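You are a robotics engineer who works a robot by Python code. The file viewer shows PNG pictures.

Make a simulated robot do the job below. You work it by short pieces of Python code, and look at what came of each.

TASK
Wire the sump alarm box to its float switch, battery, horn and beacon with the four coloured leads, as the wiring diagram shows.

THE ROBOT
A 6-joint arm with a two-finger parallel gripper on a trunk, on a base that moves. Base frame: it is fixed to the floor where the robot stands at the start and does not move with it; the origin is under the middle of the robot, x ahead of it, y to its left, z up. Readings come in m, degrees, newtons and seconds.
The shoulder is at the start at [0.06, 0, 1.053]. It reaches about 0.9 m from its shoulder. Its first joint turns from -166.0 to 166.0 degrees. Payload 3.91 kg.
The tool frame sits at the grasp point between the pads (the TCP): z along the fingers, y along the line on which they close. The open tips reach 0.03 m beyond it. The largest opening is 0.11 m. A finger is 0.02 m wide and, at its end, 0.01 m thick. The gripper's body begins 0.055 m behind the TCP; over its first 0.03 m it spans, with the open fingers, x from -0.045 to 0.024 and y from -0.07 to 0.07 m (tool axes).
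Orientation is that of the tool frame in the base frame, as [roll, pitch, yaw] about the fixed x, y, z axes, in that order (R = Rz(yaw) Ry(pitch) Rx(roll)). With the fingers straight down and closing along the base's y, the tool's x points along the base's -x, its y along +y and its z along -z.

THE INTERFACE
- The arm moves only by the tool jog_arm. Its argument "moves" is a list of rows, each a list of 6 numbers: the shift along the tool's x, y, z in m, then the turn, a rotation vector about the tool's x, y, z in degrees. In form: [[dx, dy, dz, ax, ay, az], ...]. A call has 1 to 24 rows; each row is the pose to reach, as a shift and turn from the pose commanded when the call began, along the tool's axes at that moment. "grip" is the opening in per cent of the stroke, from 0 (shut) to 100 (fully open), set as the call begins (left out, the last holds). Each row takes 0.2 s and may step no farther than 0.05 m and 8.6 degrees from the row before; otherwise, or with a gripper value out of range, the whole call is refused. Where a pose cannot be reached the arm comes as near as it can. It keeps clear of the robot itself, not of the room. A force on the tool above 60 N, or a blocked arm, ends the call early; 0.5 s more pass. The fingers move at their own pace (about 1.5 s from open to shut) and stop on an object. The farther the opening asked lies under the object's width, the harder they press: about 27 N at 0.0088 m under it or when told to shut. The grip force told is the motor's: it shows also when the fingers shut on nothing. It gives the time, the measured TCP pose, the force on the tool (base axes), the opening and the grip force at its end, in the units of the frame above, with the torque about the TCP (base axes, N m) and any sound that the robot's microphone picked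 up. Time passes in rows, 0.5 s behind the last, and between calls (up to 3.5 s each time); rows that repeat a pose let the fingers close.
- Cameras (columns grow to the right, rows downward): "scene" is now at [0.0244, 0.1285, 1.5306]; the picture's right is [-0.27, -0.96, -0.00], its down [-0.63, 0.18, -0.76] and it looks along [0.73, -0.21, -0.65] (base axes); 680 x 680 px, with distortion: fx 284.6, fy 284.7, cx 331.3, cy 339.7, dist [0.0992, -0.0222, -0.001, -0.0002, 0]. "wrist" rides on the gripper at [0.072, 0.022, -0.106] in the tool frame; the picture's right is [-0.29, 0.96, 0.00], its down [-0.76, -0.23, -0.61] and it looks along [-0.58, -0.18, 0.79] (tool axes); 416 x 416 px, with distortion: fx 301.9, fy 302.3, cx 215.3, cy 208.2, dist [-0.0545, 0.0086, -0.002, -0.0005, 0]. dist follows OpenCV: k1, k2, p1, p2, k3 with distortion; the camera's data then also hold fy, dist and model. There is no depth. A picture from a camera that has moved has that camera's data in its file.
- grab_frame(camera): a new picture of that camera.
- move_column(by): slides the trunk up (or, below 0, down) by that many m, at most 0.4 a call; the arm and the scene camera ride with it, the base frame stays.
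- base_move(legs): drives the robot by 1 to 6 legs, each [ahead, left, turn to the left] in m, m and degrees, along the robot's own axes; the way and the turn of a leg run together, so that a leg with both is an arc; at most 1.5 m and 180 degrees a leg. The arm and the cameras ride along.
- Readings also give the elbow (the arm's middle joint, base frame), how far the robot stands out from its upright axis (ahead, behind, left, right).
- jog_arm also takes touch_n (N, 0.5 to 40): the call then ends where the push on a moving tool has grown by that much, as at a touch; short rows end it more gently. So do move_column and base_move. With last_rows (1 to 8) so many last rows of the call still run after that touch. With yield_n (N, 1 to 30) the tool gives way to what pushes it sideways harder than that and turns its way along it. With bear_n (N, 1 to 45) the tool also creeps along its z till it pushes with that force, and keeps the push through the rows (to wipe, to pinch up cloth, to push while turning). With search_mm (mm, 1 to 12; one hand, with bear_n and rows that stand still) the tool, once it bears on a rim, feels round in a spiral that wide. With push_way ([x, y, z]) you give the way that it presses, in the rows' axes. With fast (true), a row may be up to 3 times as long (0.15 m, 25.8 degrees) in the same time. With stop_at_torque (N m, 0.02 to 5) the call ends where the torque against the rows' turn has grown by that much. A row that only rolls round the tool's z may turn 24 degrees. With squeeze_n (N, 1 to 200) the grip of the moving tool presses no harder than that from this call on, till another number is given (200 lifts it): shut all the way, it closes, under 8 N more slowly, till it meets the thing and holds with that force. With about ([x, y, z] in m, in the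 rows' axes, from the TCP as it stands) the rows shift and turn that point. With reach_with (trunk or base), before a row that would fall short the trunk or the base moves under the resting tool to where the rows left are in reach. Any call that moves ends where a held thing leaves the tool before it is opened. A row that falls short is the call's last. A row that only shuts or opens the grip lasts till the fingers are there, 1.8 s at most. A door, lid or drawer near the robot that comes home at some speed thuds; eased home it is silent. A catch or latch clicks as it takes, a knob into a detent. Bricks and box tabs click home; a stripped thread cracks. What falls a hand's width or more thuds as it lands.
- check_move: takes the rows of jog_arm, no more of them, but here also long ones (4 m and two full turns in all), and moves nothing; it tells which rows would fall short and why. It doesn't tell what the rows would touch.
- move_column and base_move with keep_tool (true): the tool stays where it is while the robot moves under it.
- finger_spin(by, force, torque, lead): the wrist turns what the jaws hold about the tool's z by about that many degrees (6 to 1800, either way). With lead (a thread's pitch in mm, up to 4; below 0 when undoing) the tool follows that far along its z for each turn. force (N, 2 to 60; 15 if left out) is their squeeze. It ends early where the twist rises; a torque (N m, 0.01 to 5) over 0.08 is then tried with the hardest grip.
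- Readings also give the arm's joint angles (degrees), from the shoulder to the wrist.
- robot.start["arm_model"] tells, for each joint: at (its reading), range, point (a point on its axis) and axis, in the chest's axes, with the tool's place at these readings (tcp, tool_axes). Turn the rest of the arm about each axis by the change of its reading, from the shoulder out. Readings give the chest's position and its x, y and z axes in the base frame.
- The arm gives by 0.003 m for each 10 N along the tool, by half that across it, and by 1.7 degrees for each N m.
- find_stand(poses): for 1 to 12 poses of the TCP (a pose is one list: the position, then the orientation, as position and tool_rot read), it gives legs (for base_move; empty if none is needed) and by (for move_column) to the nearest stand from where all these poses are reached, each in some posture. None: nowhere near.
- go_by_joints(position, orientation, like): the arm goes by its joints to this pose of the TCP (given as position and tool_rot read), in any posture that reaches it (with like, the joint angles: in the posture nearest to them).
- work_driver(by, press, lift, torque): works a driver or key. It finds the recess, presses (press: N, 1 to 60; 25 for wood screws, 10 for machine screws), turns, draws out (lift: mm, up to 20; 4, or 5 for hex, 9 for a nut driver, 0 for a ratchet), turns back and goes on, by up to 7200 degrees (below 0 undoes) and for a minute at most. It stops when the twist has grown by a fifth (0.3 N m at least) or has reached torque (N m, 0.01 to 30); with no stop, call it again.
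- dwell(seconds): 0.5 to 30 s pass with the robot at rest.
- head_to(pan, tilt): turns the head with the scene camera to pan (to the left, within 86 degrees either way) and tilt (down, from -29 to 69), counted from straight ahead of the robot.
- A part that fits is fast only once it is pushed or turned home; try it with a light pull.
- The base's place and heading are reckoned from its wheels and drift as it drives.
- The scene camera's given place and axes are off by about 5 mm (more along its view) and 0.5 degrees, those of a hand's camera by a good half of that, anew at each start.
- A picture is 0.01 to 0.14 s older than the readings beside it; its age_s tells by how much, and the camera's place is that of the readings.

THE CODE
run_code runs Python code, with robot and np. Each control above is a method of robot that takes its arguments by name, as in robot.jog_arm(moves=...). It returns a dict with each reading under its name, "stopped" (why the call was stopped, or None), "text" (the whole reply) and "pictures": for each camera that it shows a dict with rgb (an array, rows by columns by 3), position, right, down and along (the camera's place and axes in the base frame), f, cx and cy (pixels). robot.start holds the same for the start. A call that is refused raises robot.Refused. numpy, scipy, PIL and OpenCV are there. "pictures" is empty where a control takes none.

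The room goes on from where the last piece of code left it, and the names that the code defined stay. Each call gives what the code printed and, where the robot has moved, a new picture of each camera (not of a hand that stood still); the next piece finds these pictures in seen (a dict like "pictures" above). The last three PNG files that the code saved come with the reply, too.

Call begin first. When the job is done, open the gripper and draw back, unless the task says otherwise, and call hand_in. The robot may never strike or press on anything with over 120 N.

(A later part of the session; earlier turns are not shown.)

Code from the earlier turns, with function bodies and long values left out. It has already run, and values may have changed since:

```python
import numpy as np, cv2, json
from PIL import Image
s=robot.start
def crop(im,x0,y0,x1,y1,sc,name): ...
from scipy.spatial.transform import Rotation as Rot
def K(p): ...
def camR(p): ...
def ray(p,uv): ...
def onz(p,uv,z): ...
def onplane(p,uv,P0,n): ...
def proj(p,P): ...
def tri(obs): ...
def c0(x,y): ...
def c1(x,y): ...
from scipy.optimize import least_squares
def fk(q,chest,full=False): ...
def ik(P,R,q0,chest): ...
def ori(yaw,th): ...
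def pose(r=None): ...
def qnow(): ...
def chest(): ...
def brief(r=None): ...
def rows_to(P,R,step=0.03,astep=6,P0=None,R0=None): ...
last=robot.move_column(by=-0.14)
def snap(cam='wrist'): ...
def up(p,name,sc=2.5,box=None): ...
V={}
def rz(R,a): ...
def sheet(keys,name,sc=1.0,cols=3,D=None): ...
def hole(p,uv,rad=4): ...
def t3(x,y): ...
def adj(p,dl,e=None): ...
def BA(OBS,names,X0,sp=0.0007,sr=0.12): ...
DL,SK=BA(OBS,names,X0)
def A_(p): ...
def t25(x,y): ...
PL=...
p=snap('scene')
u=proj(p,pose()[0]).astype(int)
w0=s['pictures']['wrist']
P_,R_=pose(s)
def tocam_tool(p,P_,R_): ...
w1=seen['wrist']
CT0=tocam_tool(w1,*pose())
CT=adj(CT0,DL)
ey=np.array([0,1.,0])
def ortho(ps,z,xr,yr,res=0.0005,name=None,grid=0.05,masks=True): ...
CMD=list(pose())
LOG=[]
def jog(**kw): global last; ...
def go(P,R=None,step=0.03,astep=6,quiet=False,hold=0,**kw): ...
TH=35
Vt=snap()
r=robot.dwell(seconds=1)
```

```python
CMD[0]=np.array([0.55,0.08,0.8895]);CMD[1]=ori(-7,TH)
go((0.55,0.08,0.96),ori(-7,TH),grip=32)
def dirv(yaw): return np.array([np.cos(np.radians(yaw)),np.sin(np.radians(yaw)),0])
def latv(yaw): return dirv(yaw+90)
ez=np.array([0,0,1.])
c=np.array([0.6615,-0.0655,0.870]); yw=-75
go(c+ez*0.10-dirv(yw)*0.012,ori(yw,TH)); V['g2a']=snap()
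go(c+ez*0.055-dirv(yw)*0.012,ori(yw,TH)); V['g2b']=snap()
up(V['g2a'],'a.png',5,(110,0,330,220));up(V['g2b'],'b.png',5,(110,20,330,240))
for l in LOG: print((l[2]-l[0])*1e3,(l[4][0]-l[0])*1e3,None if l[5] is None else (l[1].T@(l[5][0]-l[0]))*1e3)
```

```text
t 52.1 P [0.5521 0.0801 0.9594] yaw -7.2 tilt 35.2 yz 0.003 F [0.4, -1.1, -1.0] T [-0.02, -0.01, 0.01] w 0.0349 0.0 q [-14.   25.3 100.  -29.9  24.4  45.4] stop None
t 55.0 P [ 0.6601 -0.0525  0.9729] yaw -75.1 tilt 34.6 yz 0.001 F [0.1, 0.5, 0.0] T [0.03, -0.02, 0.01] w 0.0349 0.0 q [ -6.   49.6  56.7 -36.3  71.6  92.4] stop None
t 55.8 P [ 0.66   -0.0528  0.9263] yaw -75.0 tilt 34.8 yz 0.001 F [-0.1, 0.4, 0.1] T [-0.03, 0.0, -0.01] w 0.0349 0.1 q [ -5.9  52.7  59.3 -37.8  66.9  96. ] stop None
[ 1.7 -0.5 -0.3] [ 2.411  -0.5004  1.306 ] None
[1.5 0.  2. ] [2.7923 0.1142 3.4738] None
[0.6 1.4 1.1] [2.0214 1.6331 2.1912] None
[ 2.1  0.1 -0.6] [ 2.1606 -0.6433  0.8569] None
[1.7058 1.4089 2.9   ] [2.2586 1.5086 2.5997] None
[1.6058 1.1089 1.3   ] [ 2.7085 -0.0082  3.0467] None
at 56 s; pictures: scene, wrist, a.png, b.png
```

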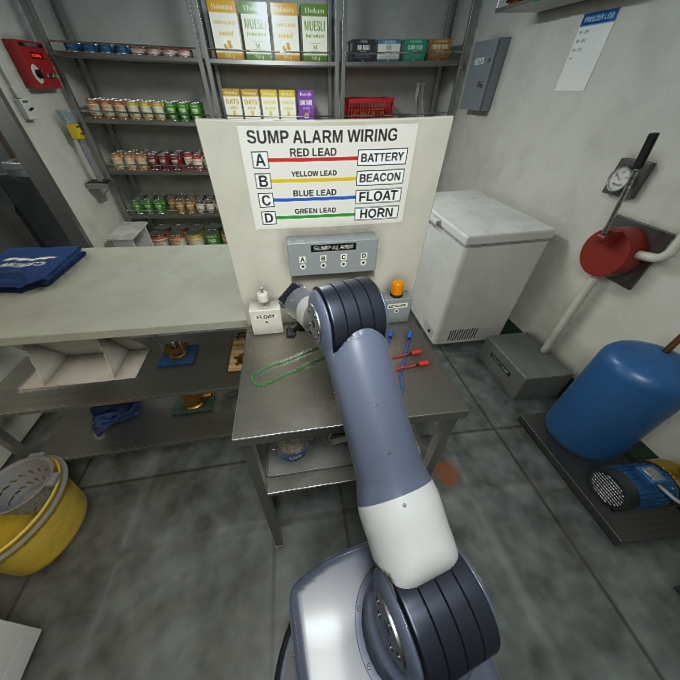

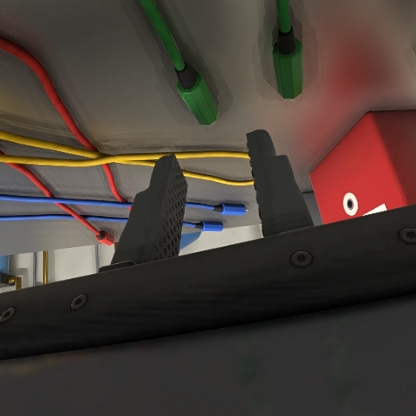

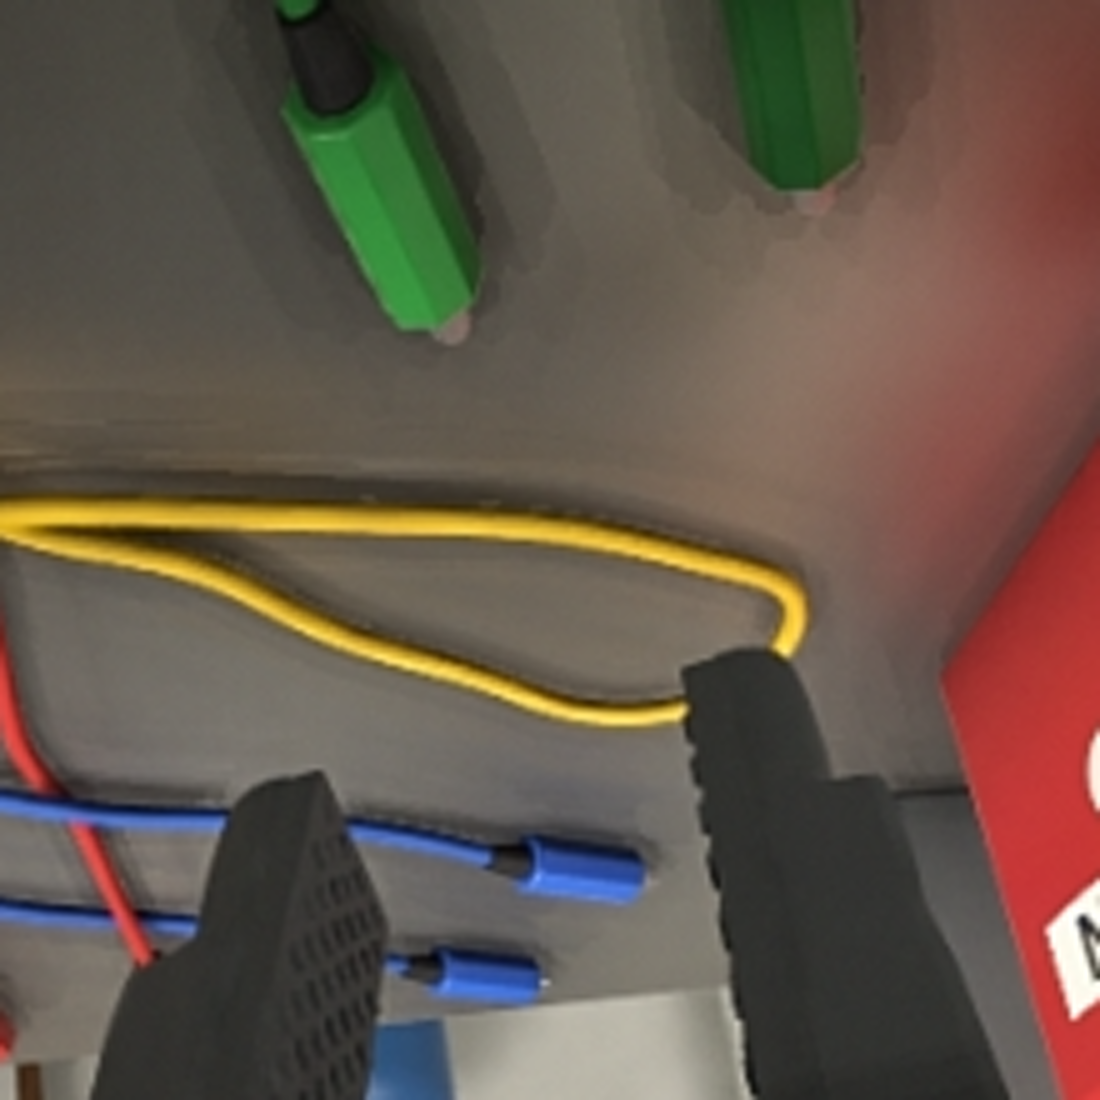

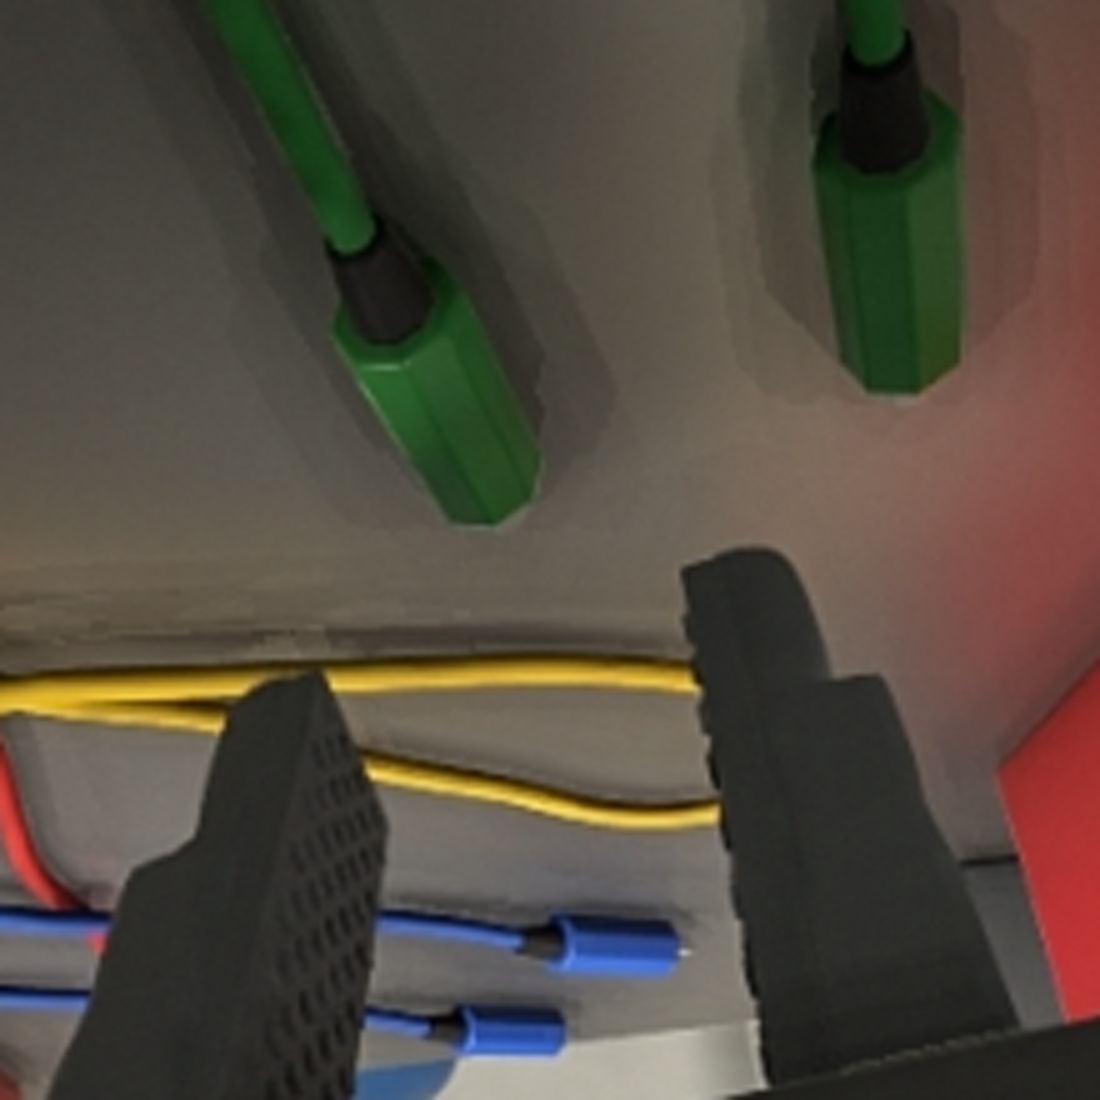

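```python
off=np.mean([l[2]-l[0] for l in LOG],0); CMD[0]=CMD[0]+off; LOG.clear()
def jog(**kw):
    global last
    kw['moves']=[[float(v) for v in m] for m in kw['moves']]
    last=robot.jog_arm(**kw)
    Pm,Rm=pose()
    if last['stopped'] or kw.get('bear_n') or kw.get('yield_n'):
        CMD[0],CMD[1]=Pm,Rm
    else:
        m=np.array(kw['moves'][-1]); CMD[0]=CMD[0]+CMD[1]@m[:3]; CMD[1]=CMD[1]@Rot.from_rotvec(m[3:],degrees=True).as_matrix()
        if np.linalg.norm(last['force'])<2.5 and BLEND:
            CMD[0]=CMD[0]+BLEND*(Pm-CMD[0]); CMD[1]=Rot.from_rotvec(BLEND*Rot.from_matrix(Rm@CMD[1].T).as_rotvec()).as_matrix()@CMD[1]
    return last
BLEND=0.25
def cscore(im,col):
    f=im.astype(float)+4; R,G,B=f[...,0],f[...,1],f[...,2]; S=R+G+B
    if col=='g': return (G-np.maximum(R,B))/S/0.11
    if col=='r': return (R-np.maximum(G,B))/S/0.22
    if col=='b': return (B-np.maximum(R,G))/S/0.12
    if col=='y': return (np.minimum(R,G)-B)/S/0.16
def prism(c,d,W,L,roll=0,upv=ez):
    d=d/np.linalg.norm(d); a=np.cross(upv,d);a/=np.linalg.norm(a);b=np.cross(d,a)
    an=np.radians(22.5+45*np.arange(8)+roll); ring=(np.outer(np.cos(an),a)+np.outer(np.sin(an),b))*W/2/np.cos(np.pi/8)
    return np.r_[c+d*L/2+ring,c-d*L/2+ring]
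def contour(p,col,c,ref=None):
    sc=cv2.resize(cscore(p['rgb'],col).astype('f4'),None,fx=4,fy=4,interpolation=cv2.INTER_LINEAR)
    m=(sc>1).astype('u1'); n,lab,st,cen=cv2.connectedComponentsWithStats(m)
    uv=(proj(p,c)+.5)*4-.5; dist=np.linalg.norm(c-p['position']); k=max(3,int(0.0075/dist*p['f']*4))
    op=cv2.morphologyEx(m,cv2.MORPH_OPEN,cv2.getStructuringElement(cv2.MORPH_ELLIPSE,(k,k)))
    ys,xs=np.nonzero(op); j=np.argmin((xs-uv[0])**2+(ys-uv[1])**2); l=lab[ys[j],xs[j]]
    n2,lab2=cv2.connectedComponents(op); core=(lab2==lab2[ys[j],xs[j]]).astype('u1')
    mm=((lab==l)&(cv2.dilate(core,cv2.getStructuringElement(cv2.MORPH_ELLIPSE,(int(k*1.2),)*2))>0)).astype('u1')
    cs,_=cv2.findContours(mm,cv2.RETR_EXTERNAL,cv2.CHAIN_APPROX_NONE); C=max(cs,key=len)[:,0].astype(float)
    hull=cv2.convexHull(C.astype('f4')); dd=np.array([cv2.pointPolygonTest(hull,(float(x),float(y)),True) for x,y in C])
    C=C[dd<2.5]; C=C[(C.min(1)>3)&(C.max(1)<1660)]
    return (C[::3]+.5)/4-.5
def hulld(uv,C):
    h=cv2.convexHull(uv.astype('f4'),returnPoints=False)[:,0]; H=uv[h]; E=np.roll(H,-1,0)-H
    N=np.c_[E[:,1],-E[:,0]]/np.linalg.norm(E,axis=1)[:,None]
    if (N[0]@(H[0]-H.mean(0)))<0: N=-N
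    return ((C[:,None,:]-H[None])*N[None]).sum(2).max(1)
def dvec(yaw,pitch): return dirv(yaw)*np.cos(np.radians(pitch))+ez*np.sin(np.radians(pitch))
PW,PLN=0.014,0.030
def fitplug(ps,col,c,yaw,pitch=0,free='xyw',name=None,roll=0):
    Cs=[contour(p,col,c) for p in ps]
    x0=dict(x=c[0]*1e3,y=c[1]*1e3,z=c[2]*1e3,w=yaw,p=pitch,W=PW*1e3,L=PLN*1e3,r=roll)
    def mk(x):
        v=dict(x0);v.update(zip(free,x));return v,prism(np.array([v['x'],v['y'],v['z']])/1e3,dvec(v['w'],v['p']),v['W']/1e3,v['L']/1e3,v['r'])
    def f(x):
        v,Vx=mk(x);return np.concatenate([hulld(proj(p,Vx),C) for p,C in zip(ps,Cs)])
    o=least_squares(f,[x0[k] for k in free],diff_step=None,loss='soft_l1',f_scale=1.0)
    o=least_squares(f,o.x,loss='cauchy',f_scale=0.5)
    v,Vx=mk(o.x); print({k:round(float(a),2) for k,a in v.items()},'med',np.median(abs(o.fun)).round(2),'p90',np.percentile(abs(o.fun),90).round(2))
    if name:
        ims=[]
        for p,C in zip(ps,Cs):
            uv=proj(p,Vx);u0=(uv.mean(0)-45).astype(int).clip(0,326);im=cv2.resize(p['rgb'][u0[1]:u0[1]+90,u0[0]:u0[0]+90],None,fx=7,fy=7,interpolation=cv2.INTER_CUBIC)
            im=(255*(im/255.)**0.7).astype('u1')
            T=lambda a:tuple(int(round(t)) for t in (a-u0+.5)*7-.5)
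            for i in range(8):
                for a,b in((i,(i+1)%8),(8+i,8+(i+1)%8),(i,i+8)): cv2.line(im,T(uv[a]),T(uv[b]),(255,255,255),1)
            for a in C: cv2.circle(im,T(a),1,(255,0,255),-1)
            ims.append(im)
        Image.fromarray(np.hstack(ims)).save(name)
    return np.array([v['x'],v['y'],v['z']])/1e3,v['w'],v
c2,yw2,v=fitplug([A_(V['g2a']),A_(V['g2b']),A_(V['t2']),A_(V['t3']),A_(V['s7'])],'g',c,-75,free='xyzwWL')
c2,yw2,v=fitplug([A_(V['g2a']),A_(V['g2b'])],'g',c,-75,free='xyzwWL',name='a.png')
_=fitplug([A_(V['g2a'])],'g',c,-75,free='xywWL')
_=fitplug([A_(V['g2b'])],'g',c,-75,free='xywWL')
```

```text
{'x': 661.63, 'y': -64.64, 'z': 865.21, 'w': -73.18, 'p': 0.0, 'W': 12.98, 'L': 33.8, 'r': 0.0} med 0.55 p90 1.83
{'x': 662.96, 'y': -71.97, 'z': 861.16, 'w': -73.21, 'p': 0.0, 'W': 13.32, 'L': 30.48, 'r': 0.0} med 0.28 p90 1.0
{'x': 662.36, 'y': -64.2, 'z': 870.0, 'w': -73.44, 'p': 0.0, 'W': 12.83, 'L': 28.48, 'r': 0.0} med 0.15 p90 0.62
{'x': 662.34, 'y': -61.84, 'z': 870.0, 'w': -72.99, 'p': 0.0, 'W': 11.94, 'L': 27.17, 'r': 0.0} med 0.39 p90 0.98
at 56 s; pictures: a.png
```

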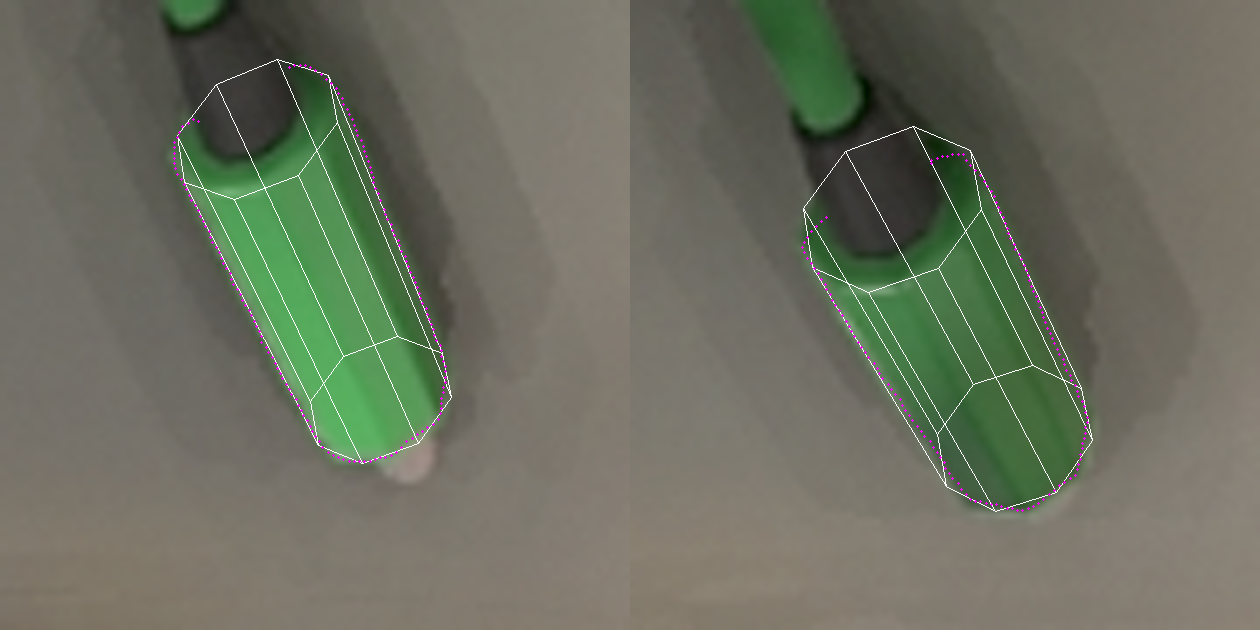

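```python
PW,PLN=0.013,0.030; ZP=0.8695; ZG=0.891; FWD=0.012
c=np.array([0.6622,-0.0650,ZP]); yw=-73.3
G=np.r_[(c-dirv(yw)*FWD)[:2],ZG]
go(G+ez*0.015,ori(yw,TH),grip=26)
go(G,ori(yw,TH),step=0.003,touch_n=4)
V['g2c']=snap(); up(V['g2c'],'a.png',7,(140,80,290,250))
_=fitplug([A_(V['g2c'])],'g',c,yw,free='xyw',name='b.png')
```

```text
t 56.9 P [ 0.6597 -0.0533  0.9055] yaw -73.6 tilt 34.8 yz -0.000 F [0.1, 1.2, 0.0] T [0.03, -0.01, 0.04] w 0.0289 0.1 q [ -5.9  53.7  61.3 -38.7  63.8  96.7] stop None
t 58.4 P [ 0.6581 -0.0531  0.8914] yaw -73.6 tilt 34.8 yz -0.000 F [0.3, 0.3, 0.7] T [0.0, 0.0, 0.01] w 0.0289 0.0 q [ -5.9  55.   61.7 -39.3  62.4  98. ] stop None
{'x': 660.36, 'y': -59.32, 'z': 869.5, 'w': -73.37, 'p': 0.0, 'W': 13.0, 'L': 30.0, 'r': 0.0} med 0.42 p90 3.66
at 58 s; pictures: scene, wrist, a.png, b.png
```

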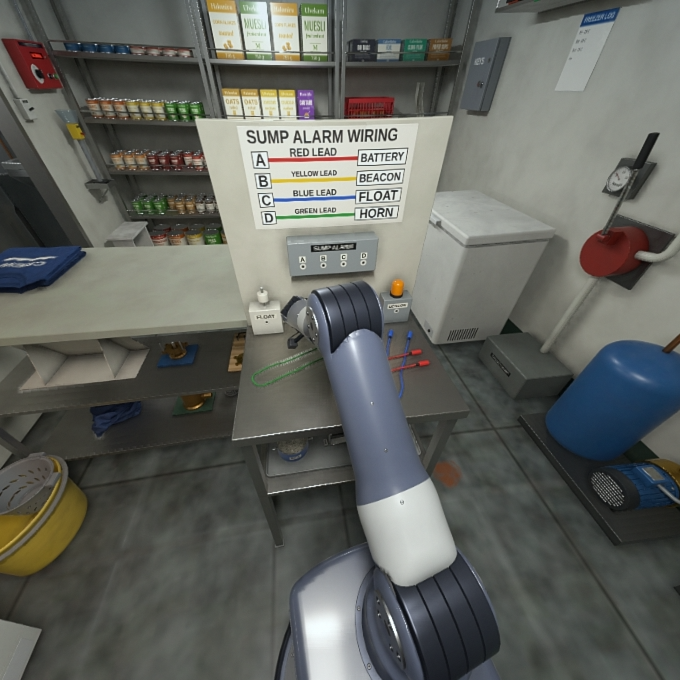

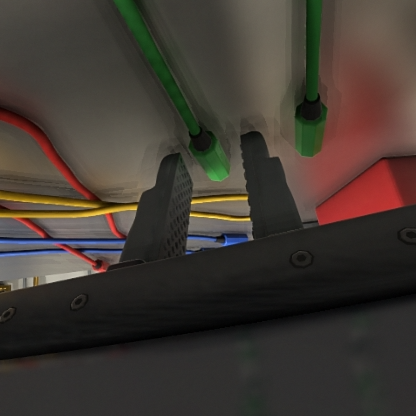

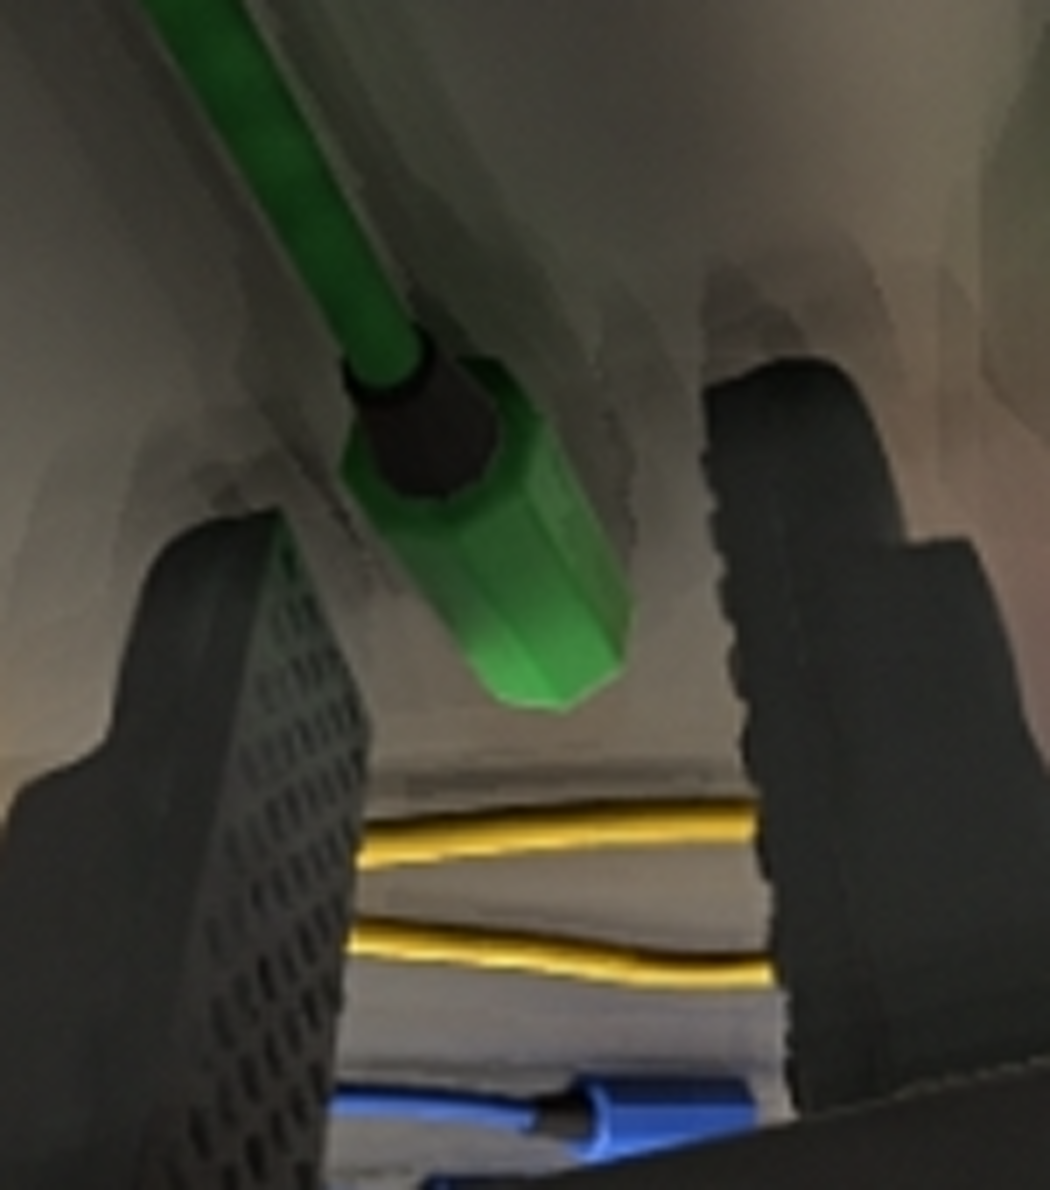

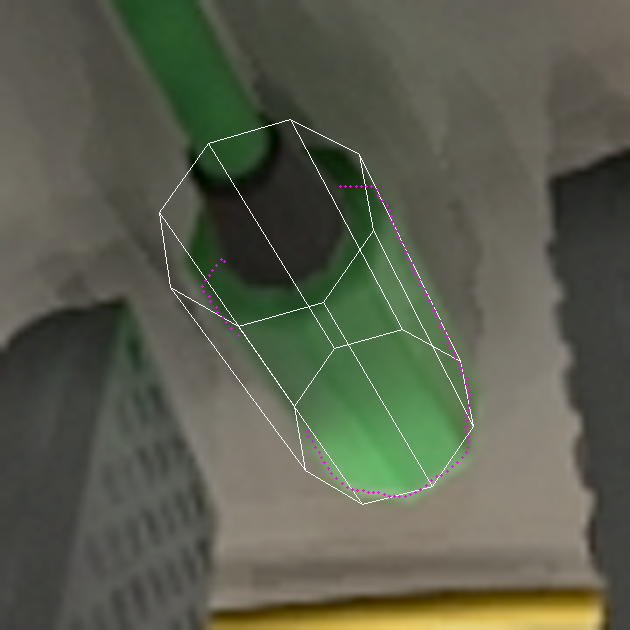

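```python
def tc(x0,y0,sc): return lambda x,y:(x0+(x+.5)/sc-.5,y0+(y+.5)/sc-.5)
ta,tb,tcc=tc(110,0,5),tc(110,20,5),tc(140,80,7)
# ring index: angle 22.5+45i from left(+y) toward up ; picture right = +y
obs=[('g2a',2,ta(400,328)),('g2a',1,ta(435,330)),('g2a',0,ta(470,303)),('g2a',10,ta(313,137)),('g2a',9,ta(355,128)),('g2a',8,ta(388,97)),('g2a',11,ta(283,112)),
('g2b',2,tb(452,524)),('g2b',1,tb(495,526)),('g2b',0,tb(535,497)),('g2b',10,tb(360,368)),('g2b',9,tb(410,366)),('g2b',8,tb(452,335)),('g2b',11,tb(332,332)),
('g2c',2,tcc(505,703)),('g2c',1,tcc(567,711)),('g2c',0,tcc(622,668)),('g2c',10,tcc(385,535)),('g2c',9,tcc(460,535)),('g2c',8,tcc(525,490)),('g2c',11,tcc(342,478))]
def f(x):
    Vx=prism(x[:3]/1e3,dvec(x[3],x[7]),x[4]/1e3,x[5]/1e3,x[6])
    return np.concatenate([proj(A_(V[k]),Vx[i])-uv for k,i,uv in obs])
o=least_squares(f,[662,-65,869,-73,13,30,0,0]);print(o.x,np.sqrt(np.mean(o.fun**2)));print(o.fun.reshape(-1,2).round(1).T)
for k in('g2a','g2b','g2c'): print(V[k]['position'],V[k]['along'],V[k]['age_s'])
print(CMD[0]+CMD[1]@CT0['position'])
```

```text
[662.4417 -67.5975 865.7401 -73.898   12.7006  30.4516  19.9411  -0.2552] 0.5689263387881665
[[ 0.1  0.8  0.4 -1.2 -0.8  0.3  0.1  0.1 -0.  -0.9 -0.2 -0.3 -0.2  0.1 -0.3  0.  -0.1  0.4  0.6  0.7  0.5]
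 [-0.1 -0.9 -0.6 -0.7  0.2  0.4 -0.5  1.   0.8  1.   0.3  0.5  0.   1.2 -0.3 -0.7 -0.4 -0.6  0.1 -0.6 -0.3]]
[0.6509 0.0675 1.0182] [ 0.0684 -0.9443 -0.3221] 0.035
[0.6508 0.0687 0.9728] [ 0.0693 -0.9448 -0.3205] 0.038
[0.6458 0.0684 0.9373] [ 0.094  -0.9428 -0.3198] 0.033
[0.6447 0.0683 0.9375]
at 58 s; pictures: none, as the robot has not moved
```

```python
r=go(G-ez*0.008,ori(yw,TH),step=0.0005,touch_n=4)
V['g2d']=snap()
def gam(p,g=0.55):
    q=dict(p);q['rgb']=(255*(p['rgb']/255.)**g).astype('u1');return q
up(gam(V['g2d']),'a.png',7,(140,80,290,220)); up(gam(Vt),'b.png',7,(140,80,290,220))
print(V['g2d']['position'],Vt['position'])
```

```text
t 60.2 P [ 0.6594 -0.0545  0.8907] yaw -73.6 tilt 34.8 yz -0.000 F [0.1, -0.5, 0.4] T [0.04, -0.02, 0.0] w 0.0289 0.1 q [ -5.8  55.   61.9 -39.3  62.2  98. ] stop stopped in row 6: the force on the tool changed by as much as was asked; the commanded pose now lies on the row's line, as far along as the tool got
[0.6442 0.067  0.9371] [0.4354 0.1185 0.9341]
at 60 s; pictures: scene, wrist, a.png, b.png
```

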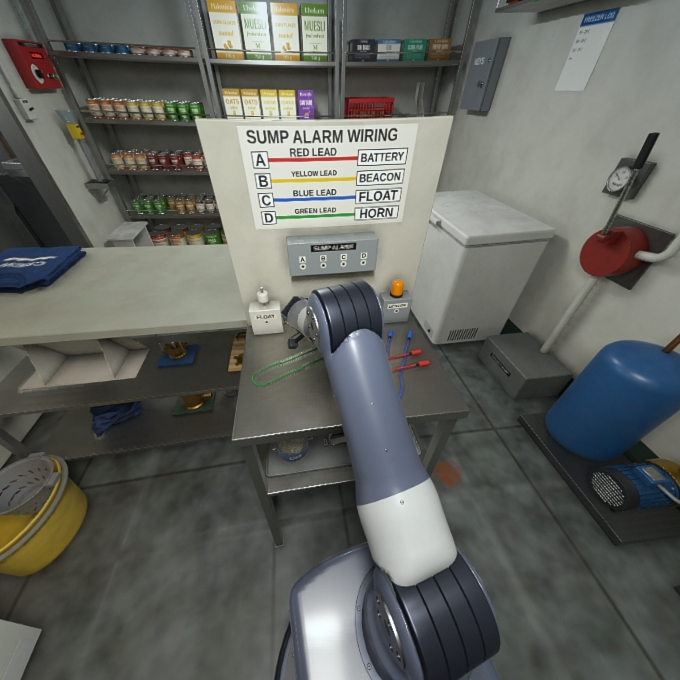

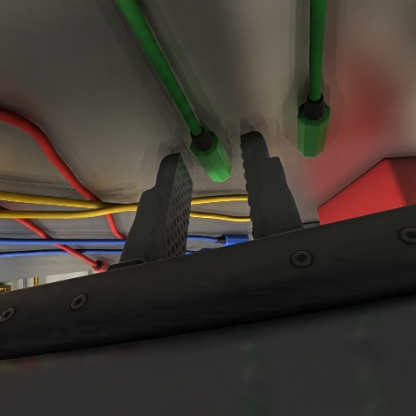

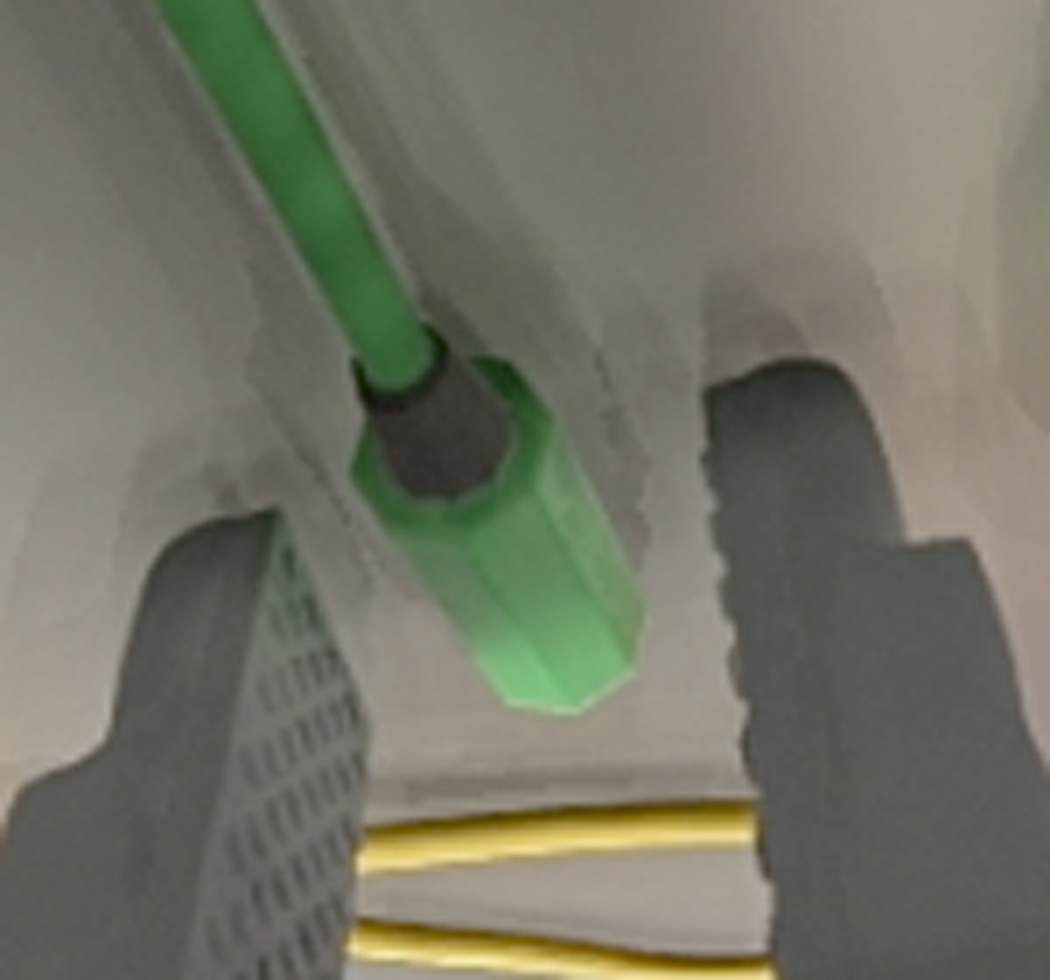

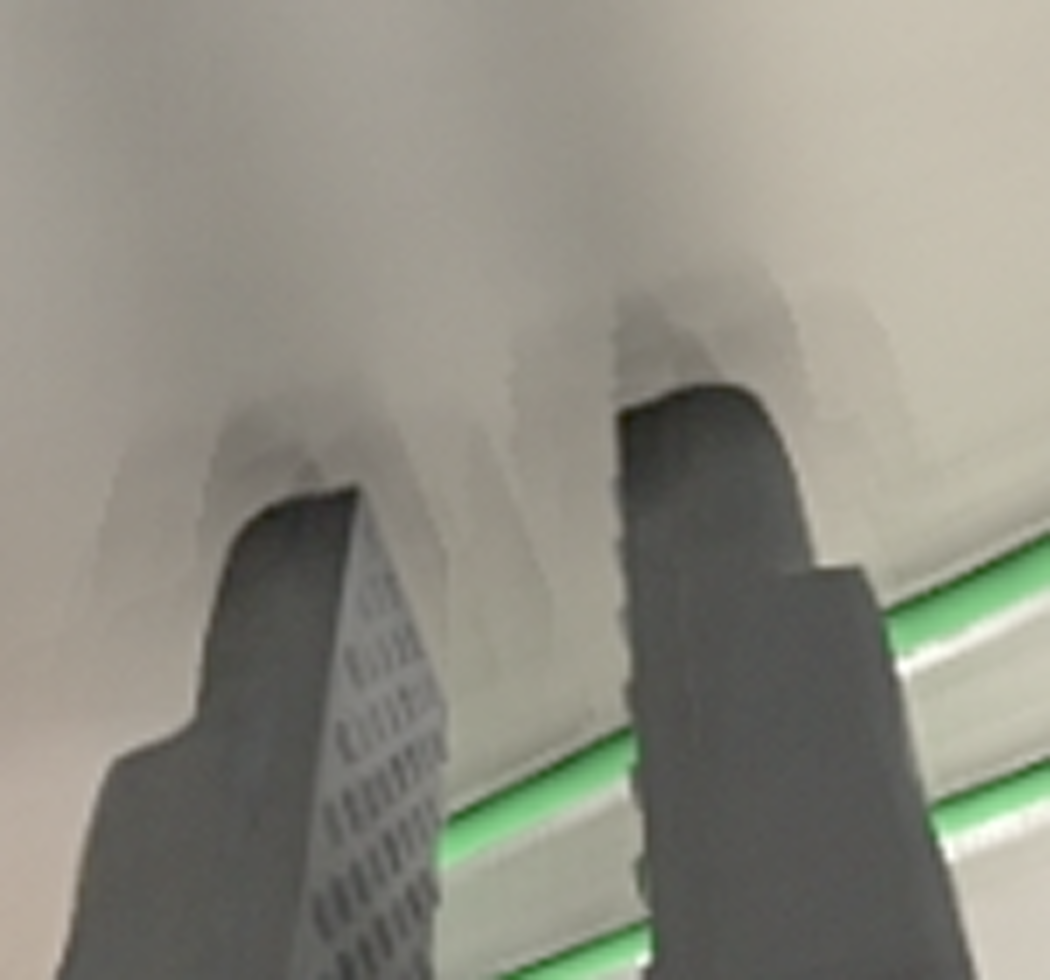

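```python
for nm,w,a,b,c_ in [('110',.1097,t3(320,521),t3(372,603),t3(979,337)),('35',.0349,ta(321,771),ta(388,922),ta(682,668)),('29',.0289,tcc(278,510),tcc(371,718),tcc(704,390)),('17',.0167,tcc(358,487),tcc(448,705),tcc(617,413))]:
    print(nm,onplane(CT,a,(0,-w/2,0),ey),onplane(CT,b,(0,-w/2,0),ey),onplane(CT,c_,(0,w/2,0),ey))
    # distance from pair
    o,d1=ray(CT,a);o,d2=ray(CT,c_)
    t=least_squares(lambda t:(o+d2*t[1])-(o+d1*t[0])-np.array([0,w,0]),[.14,.14]).x; print('   pair',o+d1*t[0],o+d2*t[1])
```

```text
110 [ 0.0108 -0.0549  0.0256] [-0.0081 -0.0549  0.0265] [0.0125 0.0549 0.0219]
   pair [ 0.0113 -0.0542  0.0245] [0.0113 0.0555 0.0245]
35 [ 0.011  -0.0175  0.0256] [-0.0079 -0.0175  0.0264] [-0.0117  0.0175  0.077 ]
   pair [ 0.0132 -0.016   0.0206] [0.0134 0.0189 0.0207]
29 [ 0.0112 -0.0144  0.025 ] [-0.0078 -0.0145  0.0268] [-0.0028  0.0144  0.0564]
   pair [ 0.0141 -0.0126  0.0184] [0.0142 0.0163 0.0184]
17 [ 0.0116 -0.0083  0.0241] [-0.0079 -0.0083  0.0259] [0.0036 0.0084 0.0421]
   pair [ 0.017  -0.0055  0.0121] [0.0171 0.0112 0.0121]
at 60 s; pictures: none, as the robot has not moved
```

```python
go(CMD[0]+ez*0.0006+latv(yw)*0.001,ori(yw,TH))
r=jog(moves=[[0]*6]*5,grip=0); brief()
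V['g2e']=snap()
go(CMD[0]+ez*0.03,step=0.006)
V['g2f']=snap()
up(gam(V['g2e'],.7),'a.png',7,(140,80,290,220)); up(gam(V['g2f'],.7),'b.png',7,(140,80,290,220))
```

```text
t 60.7 P [ 0.6599 -0.0527  0.8918] yaw -73.0 tilt 35.1 yz 0.006 F [0.2, 0.4, 0.0] T [-0.01, 0.01, -0.01] w 0.0289 0.0 q [ -5.9  54.9  62.1 -39.7  61.7  98.1] stop None
t 62.3 P [ 0.6606 -0.0543  0.8904] yaw -73.0 tilt 35.2 yz 0.004 F [0.0, 0.2, -0.7] T [-0.02, 0.0, 0.02] w 0.0127 27.1 q [ -5.8  55.   61.9 -39.7  61.8  98. ] stop None
t 63.8 P [ 0.6598 -0.0531  0.9201] yaw -73.0 tilt 35.2 yz 0.004 F [-0.3, 0.2, -0.3] T [-0.05, -0.01, -0.01] w 0.0127 27.0 q [ -5.9  52.4  61.2 -38.6  64.4  95.7] stop None
at 64 s; pictures: scene, wrist, a.png, b.png
```

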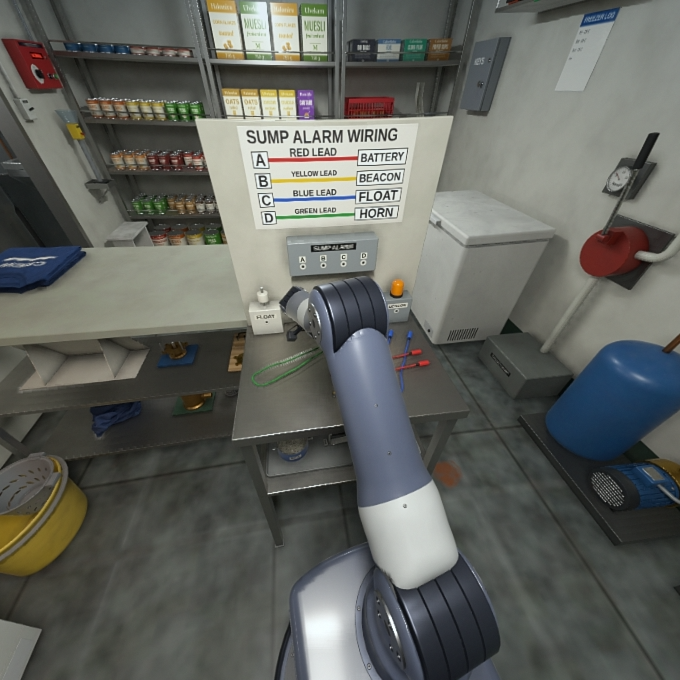

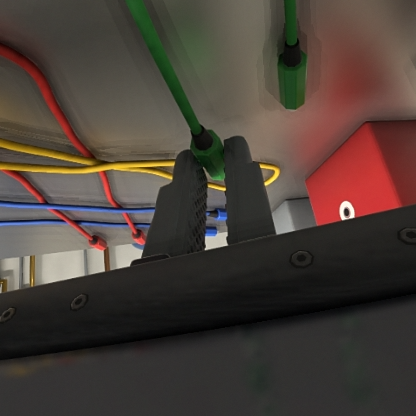

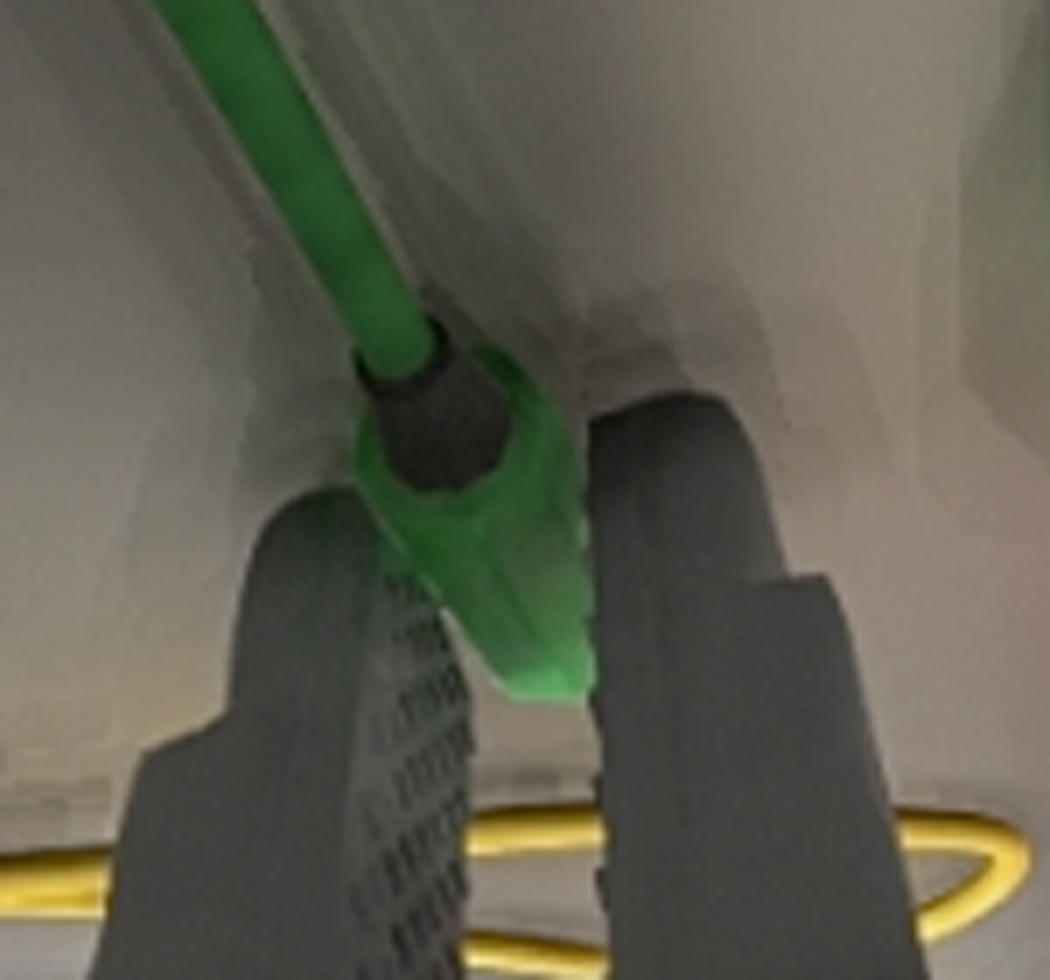

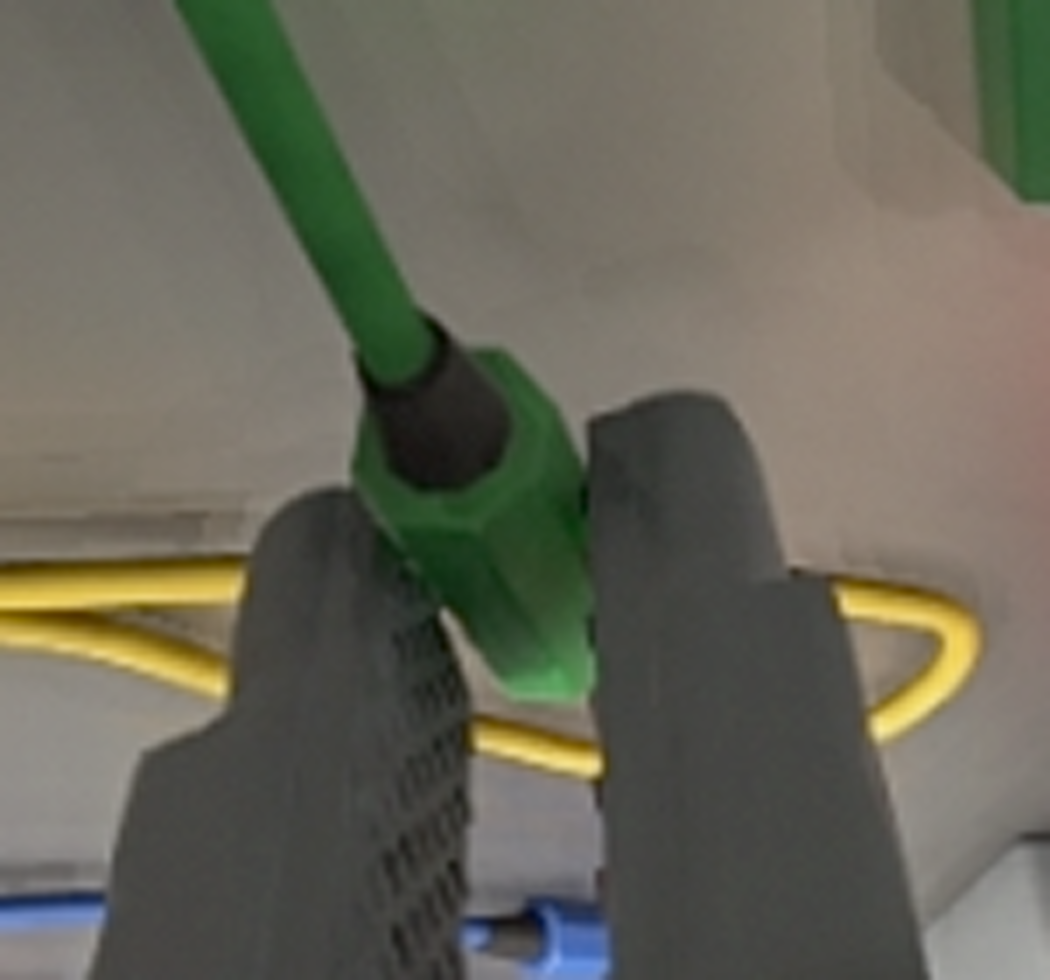

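```python
def levelcam(CTx,th=TH):
    R=ori(0,th); q=dict(CTx); q['position']=R@CTx['position']; q['right'],q['down'],q['along']=(R@camR(CTx)).T; return q
CL=levelcam(CT)
ob=[(2,tcc(508,695)),(1,tcc(572,700)),(10,tcc(395,525)),(9,tcc(475,530)),(8,tcc(530,485)),(11,tcc(355,470)),(15,tcc(545,410)),(14,tcc(500,350))]
for fixW in (None,12.0,12.7,13.0):
    def f(x):
        Vx=prism(x[:3]/1e3,dvec(x[3],x[5]),(fixW or x[6])/1e3,0.030,x[4])
        return np.r_[np.concatenate([proj(CL,Vx[i])-uv for i,uv in ob]),x[3]/1,x[5]/2,0 if fixW else x[1]/0.3,(x[6]-12.7)/10]
    o=least_squares(f,[12,0,-21,0,20,0,12.7]);print(fixW,o.x,np.sqrt(np.mean(o.fun[:16]**2)))
```

```text
None [ 10.8365  -0.0124 -22.9823  -0.2965  19.6229  -0.6491  12.0454] 0.39046090780636594
12.0 [ 10.6954   0.0053 -22.8956  -0.3242  19.5963  -0.6656  12.7   ] 0.3896776192464562
12.7 [ 16.1594  -0.9664 -25.9705  -0.0426  19.3903   0.238   12.7   ] 0.4196835900682044
13.0 [ 18.4628  -1.3771 -27.2687   0.0714  19.2977   0.6094  12.7   ] 0.44169381424176
at 64 s; pictures: none, as the robot has not moved
```

```python
YW=-7.0; D=dirv(YW); Lt=latv(YW)
HZ=0.023; HF=0.0108
def at(sock,gap,dy=0,dz=0):   # gap: body front face to the socket face
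    return SK[sock]-D*(HF+0.015+gap)+ez*(HZ+dz)+Lt*dy
go((0.665,-0.09,0.945),ori(-45,TH),step=0.015,astep=4)
go(at('horn',0.035),ori(YW,TH),step=0.015,astep=4)
V['h1']=snap()
def mark(p,name,sock,box=(140,70,290,220),sc=7,g=0.7):
    q=gam(p,g); im=cv2.resize(q['rgb'][box[1]:box[3],box[0]:box[2]],None,fx=sc,fy=sc,interpolation=cv2.INTER_CUBIC)
    T=lambda a:tuple(int(round(t)) for t in (np.array(a)-box[:2]+.5)*sc-.5)
    for f_ in np.arange(0.026,0.075,0.01): cv2.circle(im,T(proj(CL,(f_,0,-HZ))),3,(255,0,255),-1)
    if sock: cv2.drawMarker(im,T(proj(A_(p),SK[sock])),(0,255,255),cv2.MARKER_CROSS,24,1)
    Image.fromarray(im).save(name)
mark(V['h1'],'a.png','horn')
```

```text
t 65.8 P [ 0.6649 -0.0899  0.9453] yaw -45.1 tilt 35.1 yz -0.003 F [-0.1, -0.9, 0.4] T [0.02, -0.01, -0.01] w 0.0127 27.0 q [  0.8  44.   71.8 -35.8  43.6  66.3] stop None
t 68.2 P [ 0.7096 -0.1464  0.9335] yaw -7.1 tilt 35.3 yz -0.001 F [0.1, -1.0, 0.7] T [-0.01, 0.01, 0.0] w 0.0127 27.2 q [ 13.8  48.6  65.6   7.5  30.8 -12.1] stop None
at 68 s; pictures: scene, wrist, a.png
```

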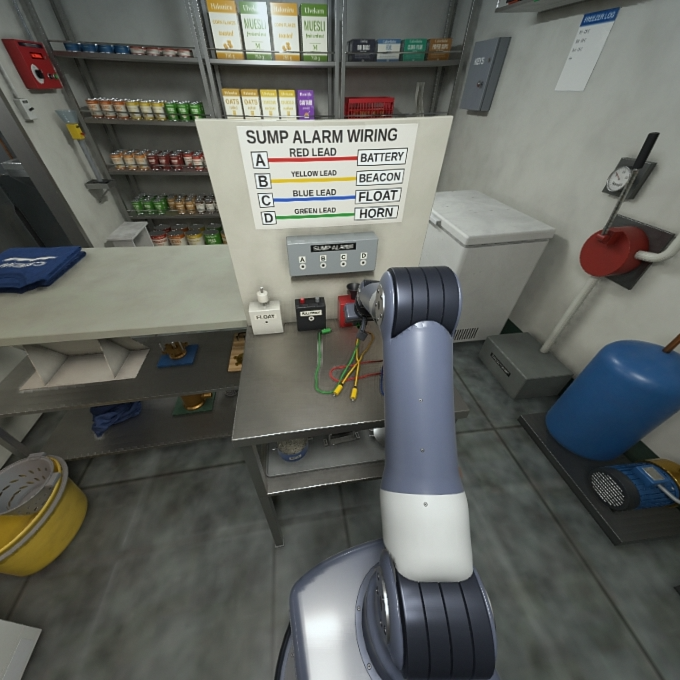

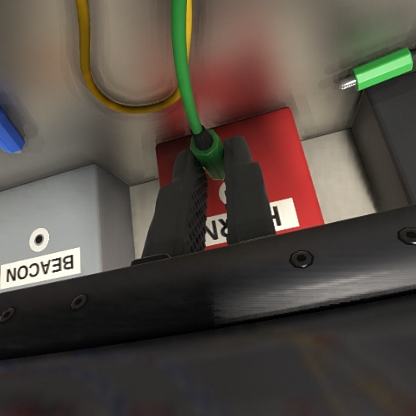

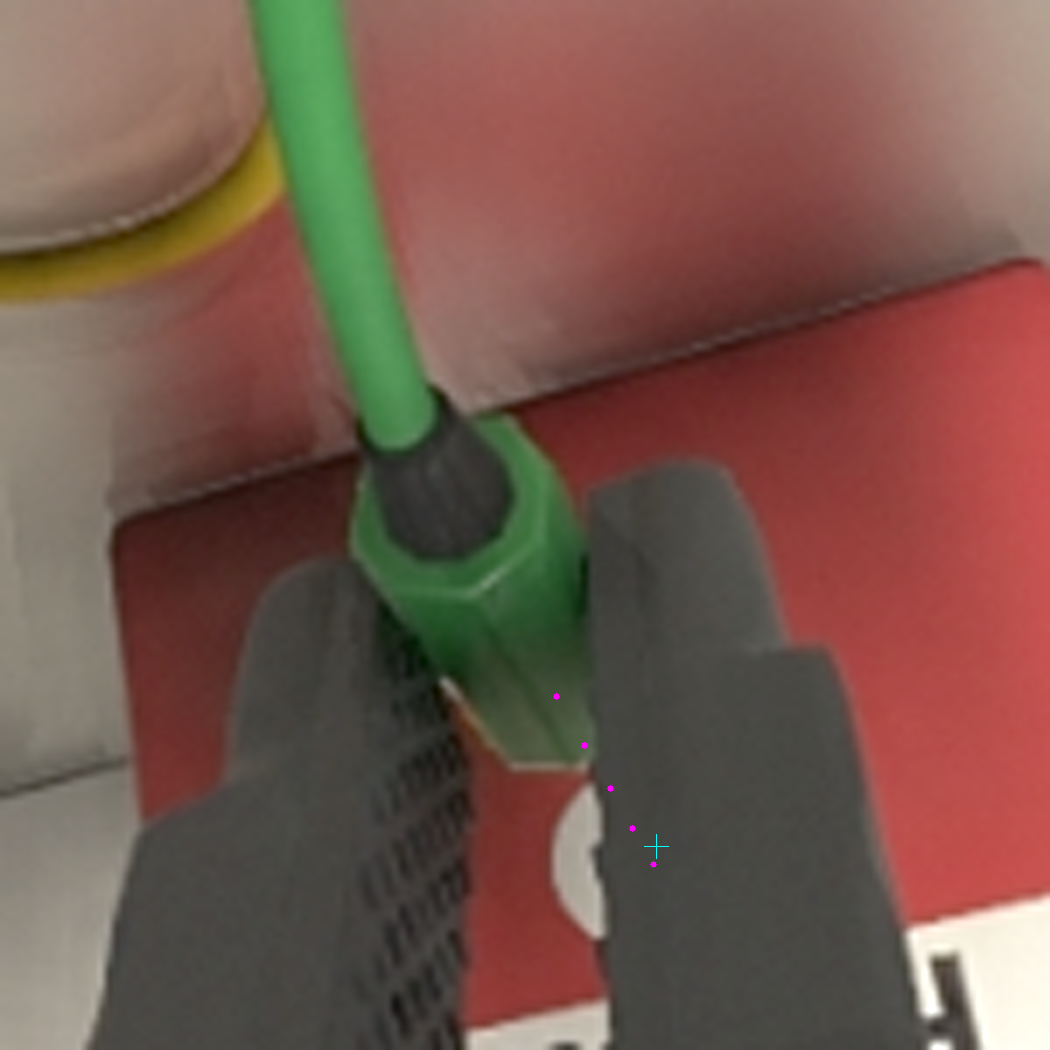

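```python
p=seen['scene']; up(p,'a.png',8,(260,285,400,420))
up(V['h1'],'b.png',3,(0,0,416,300))
print(onz(A_(V['h1']),(383,68),0.868),onz(A_(V['h1']),(342,85),0.868),onz(A_(V['h1']),(412,58),0.868))
```

```text
[ 0.7632 -0.0489  0.868 ] [ 0.7659 -0.0721  0.868 ] [ 0.7633 -0.0331  0.868 ]
at 68 s; pictures: a.png, b.png
```

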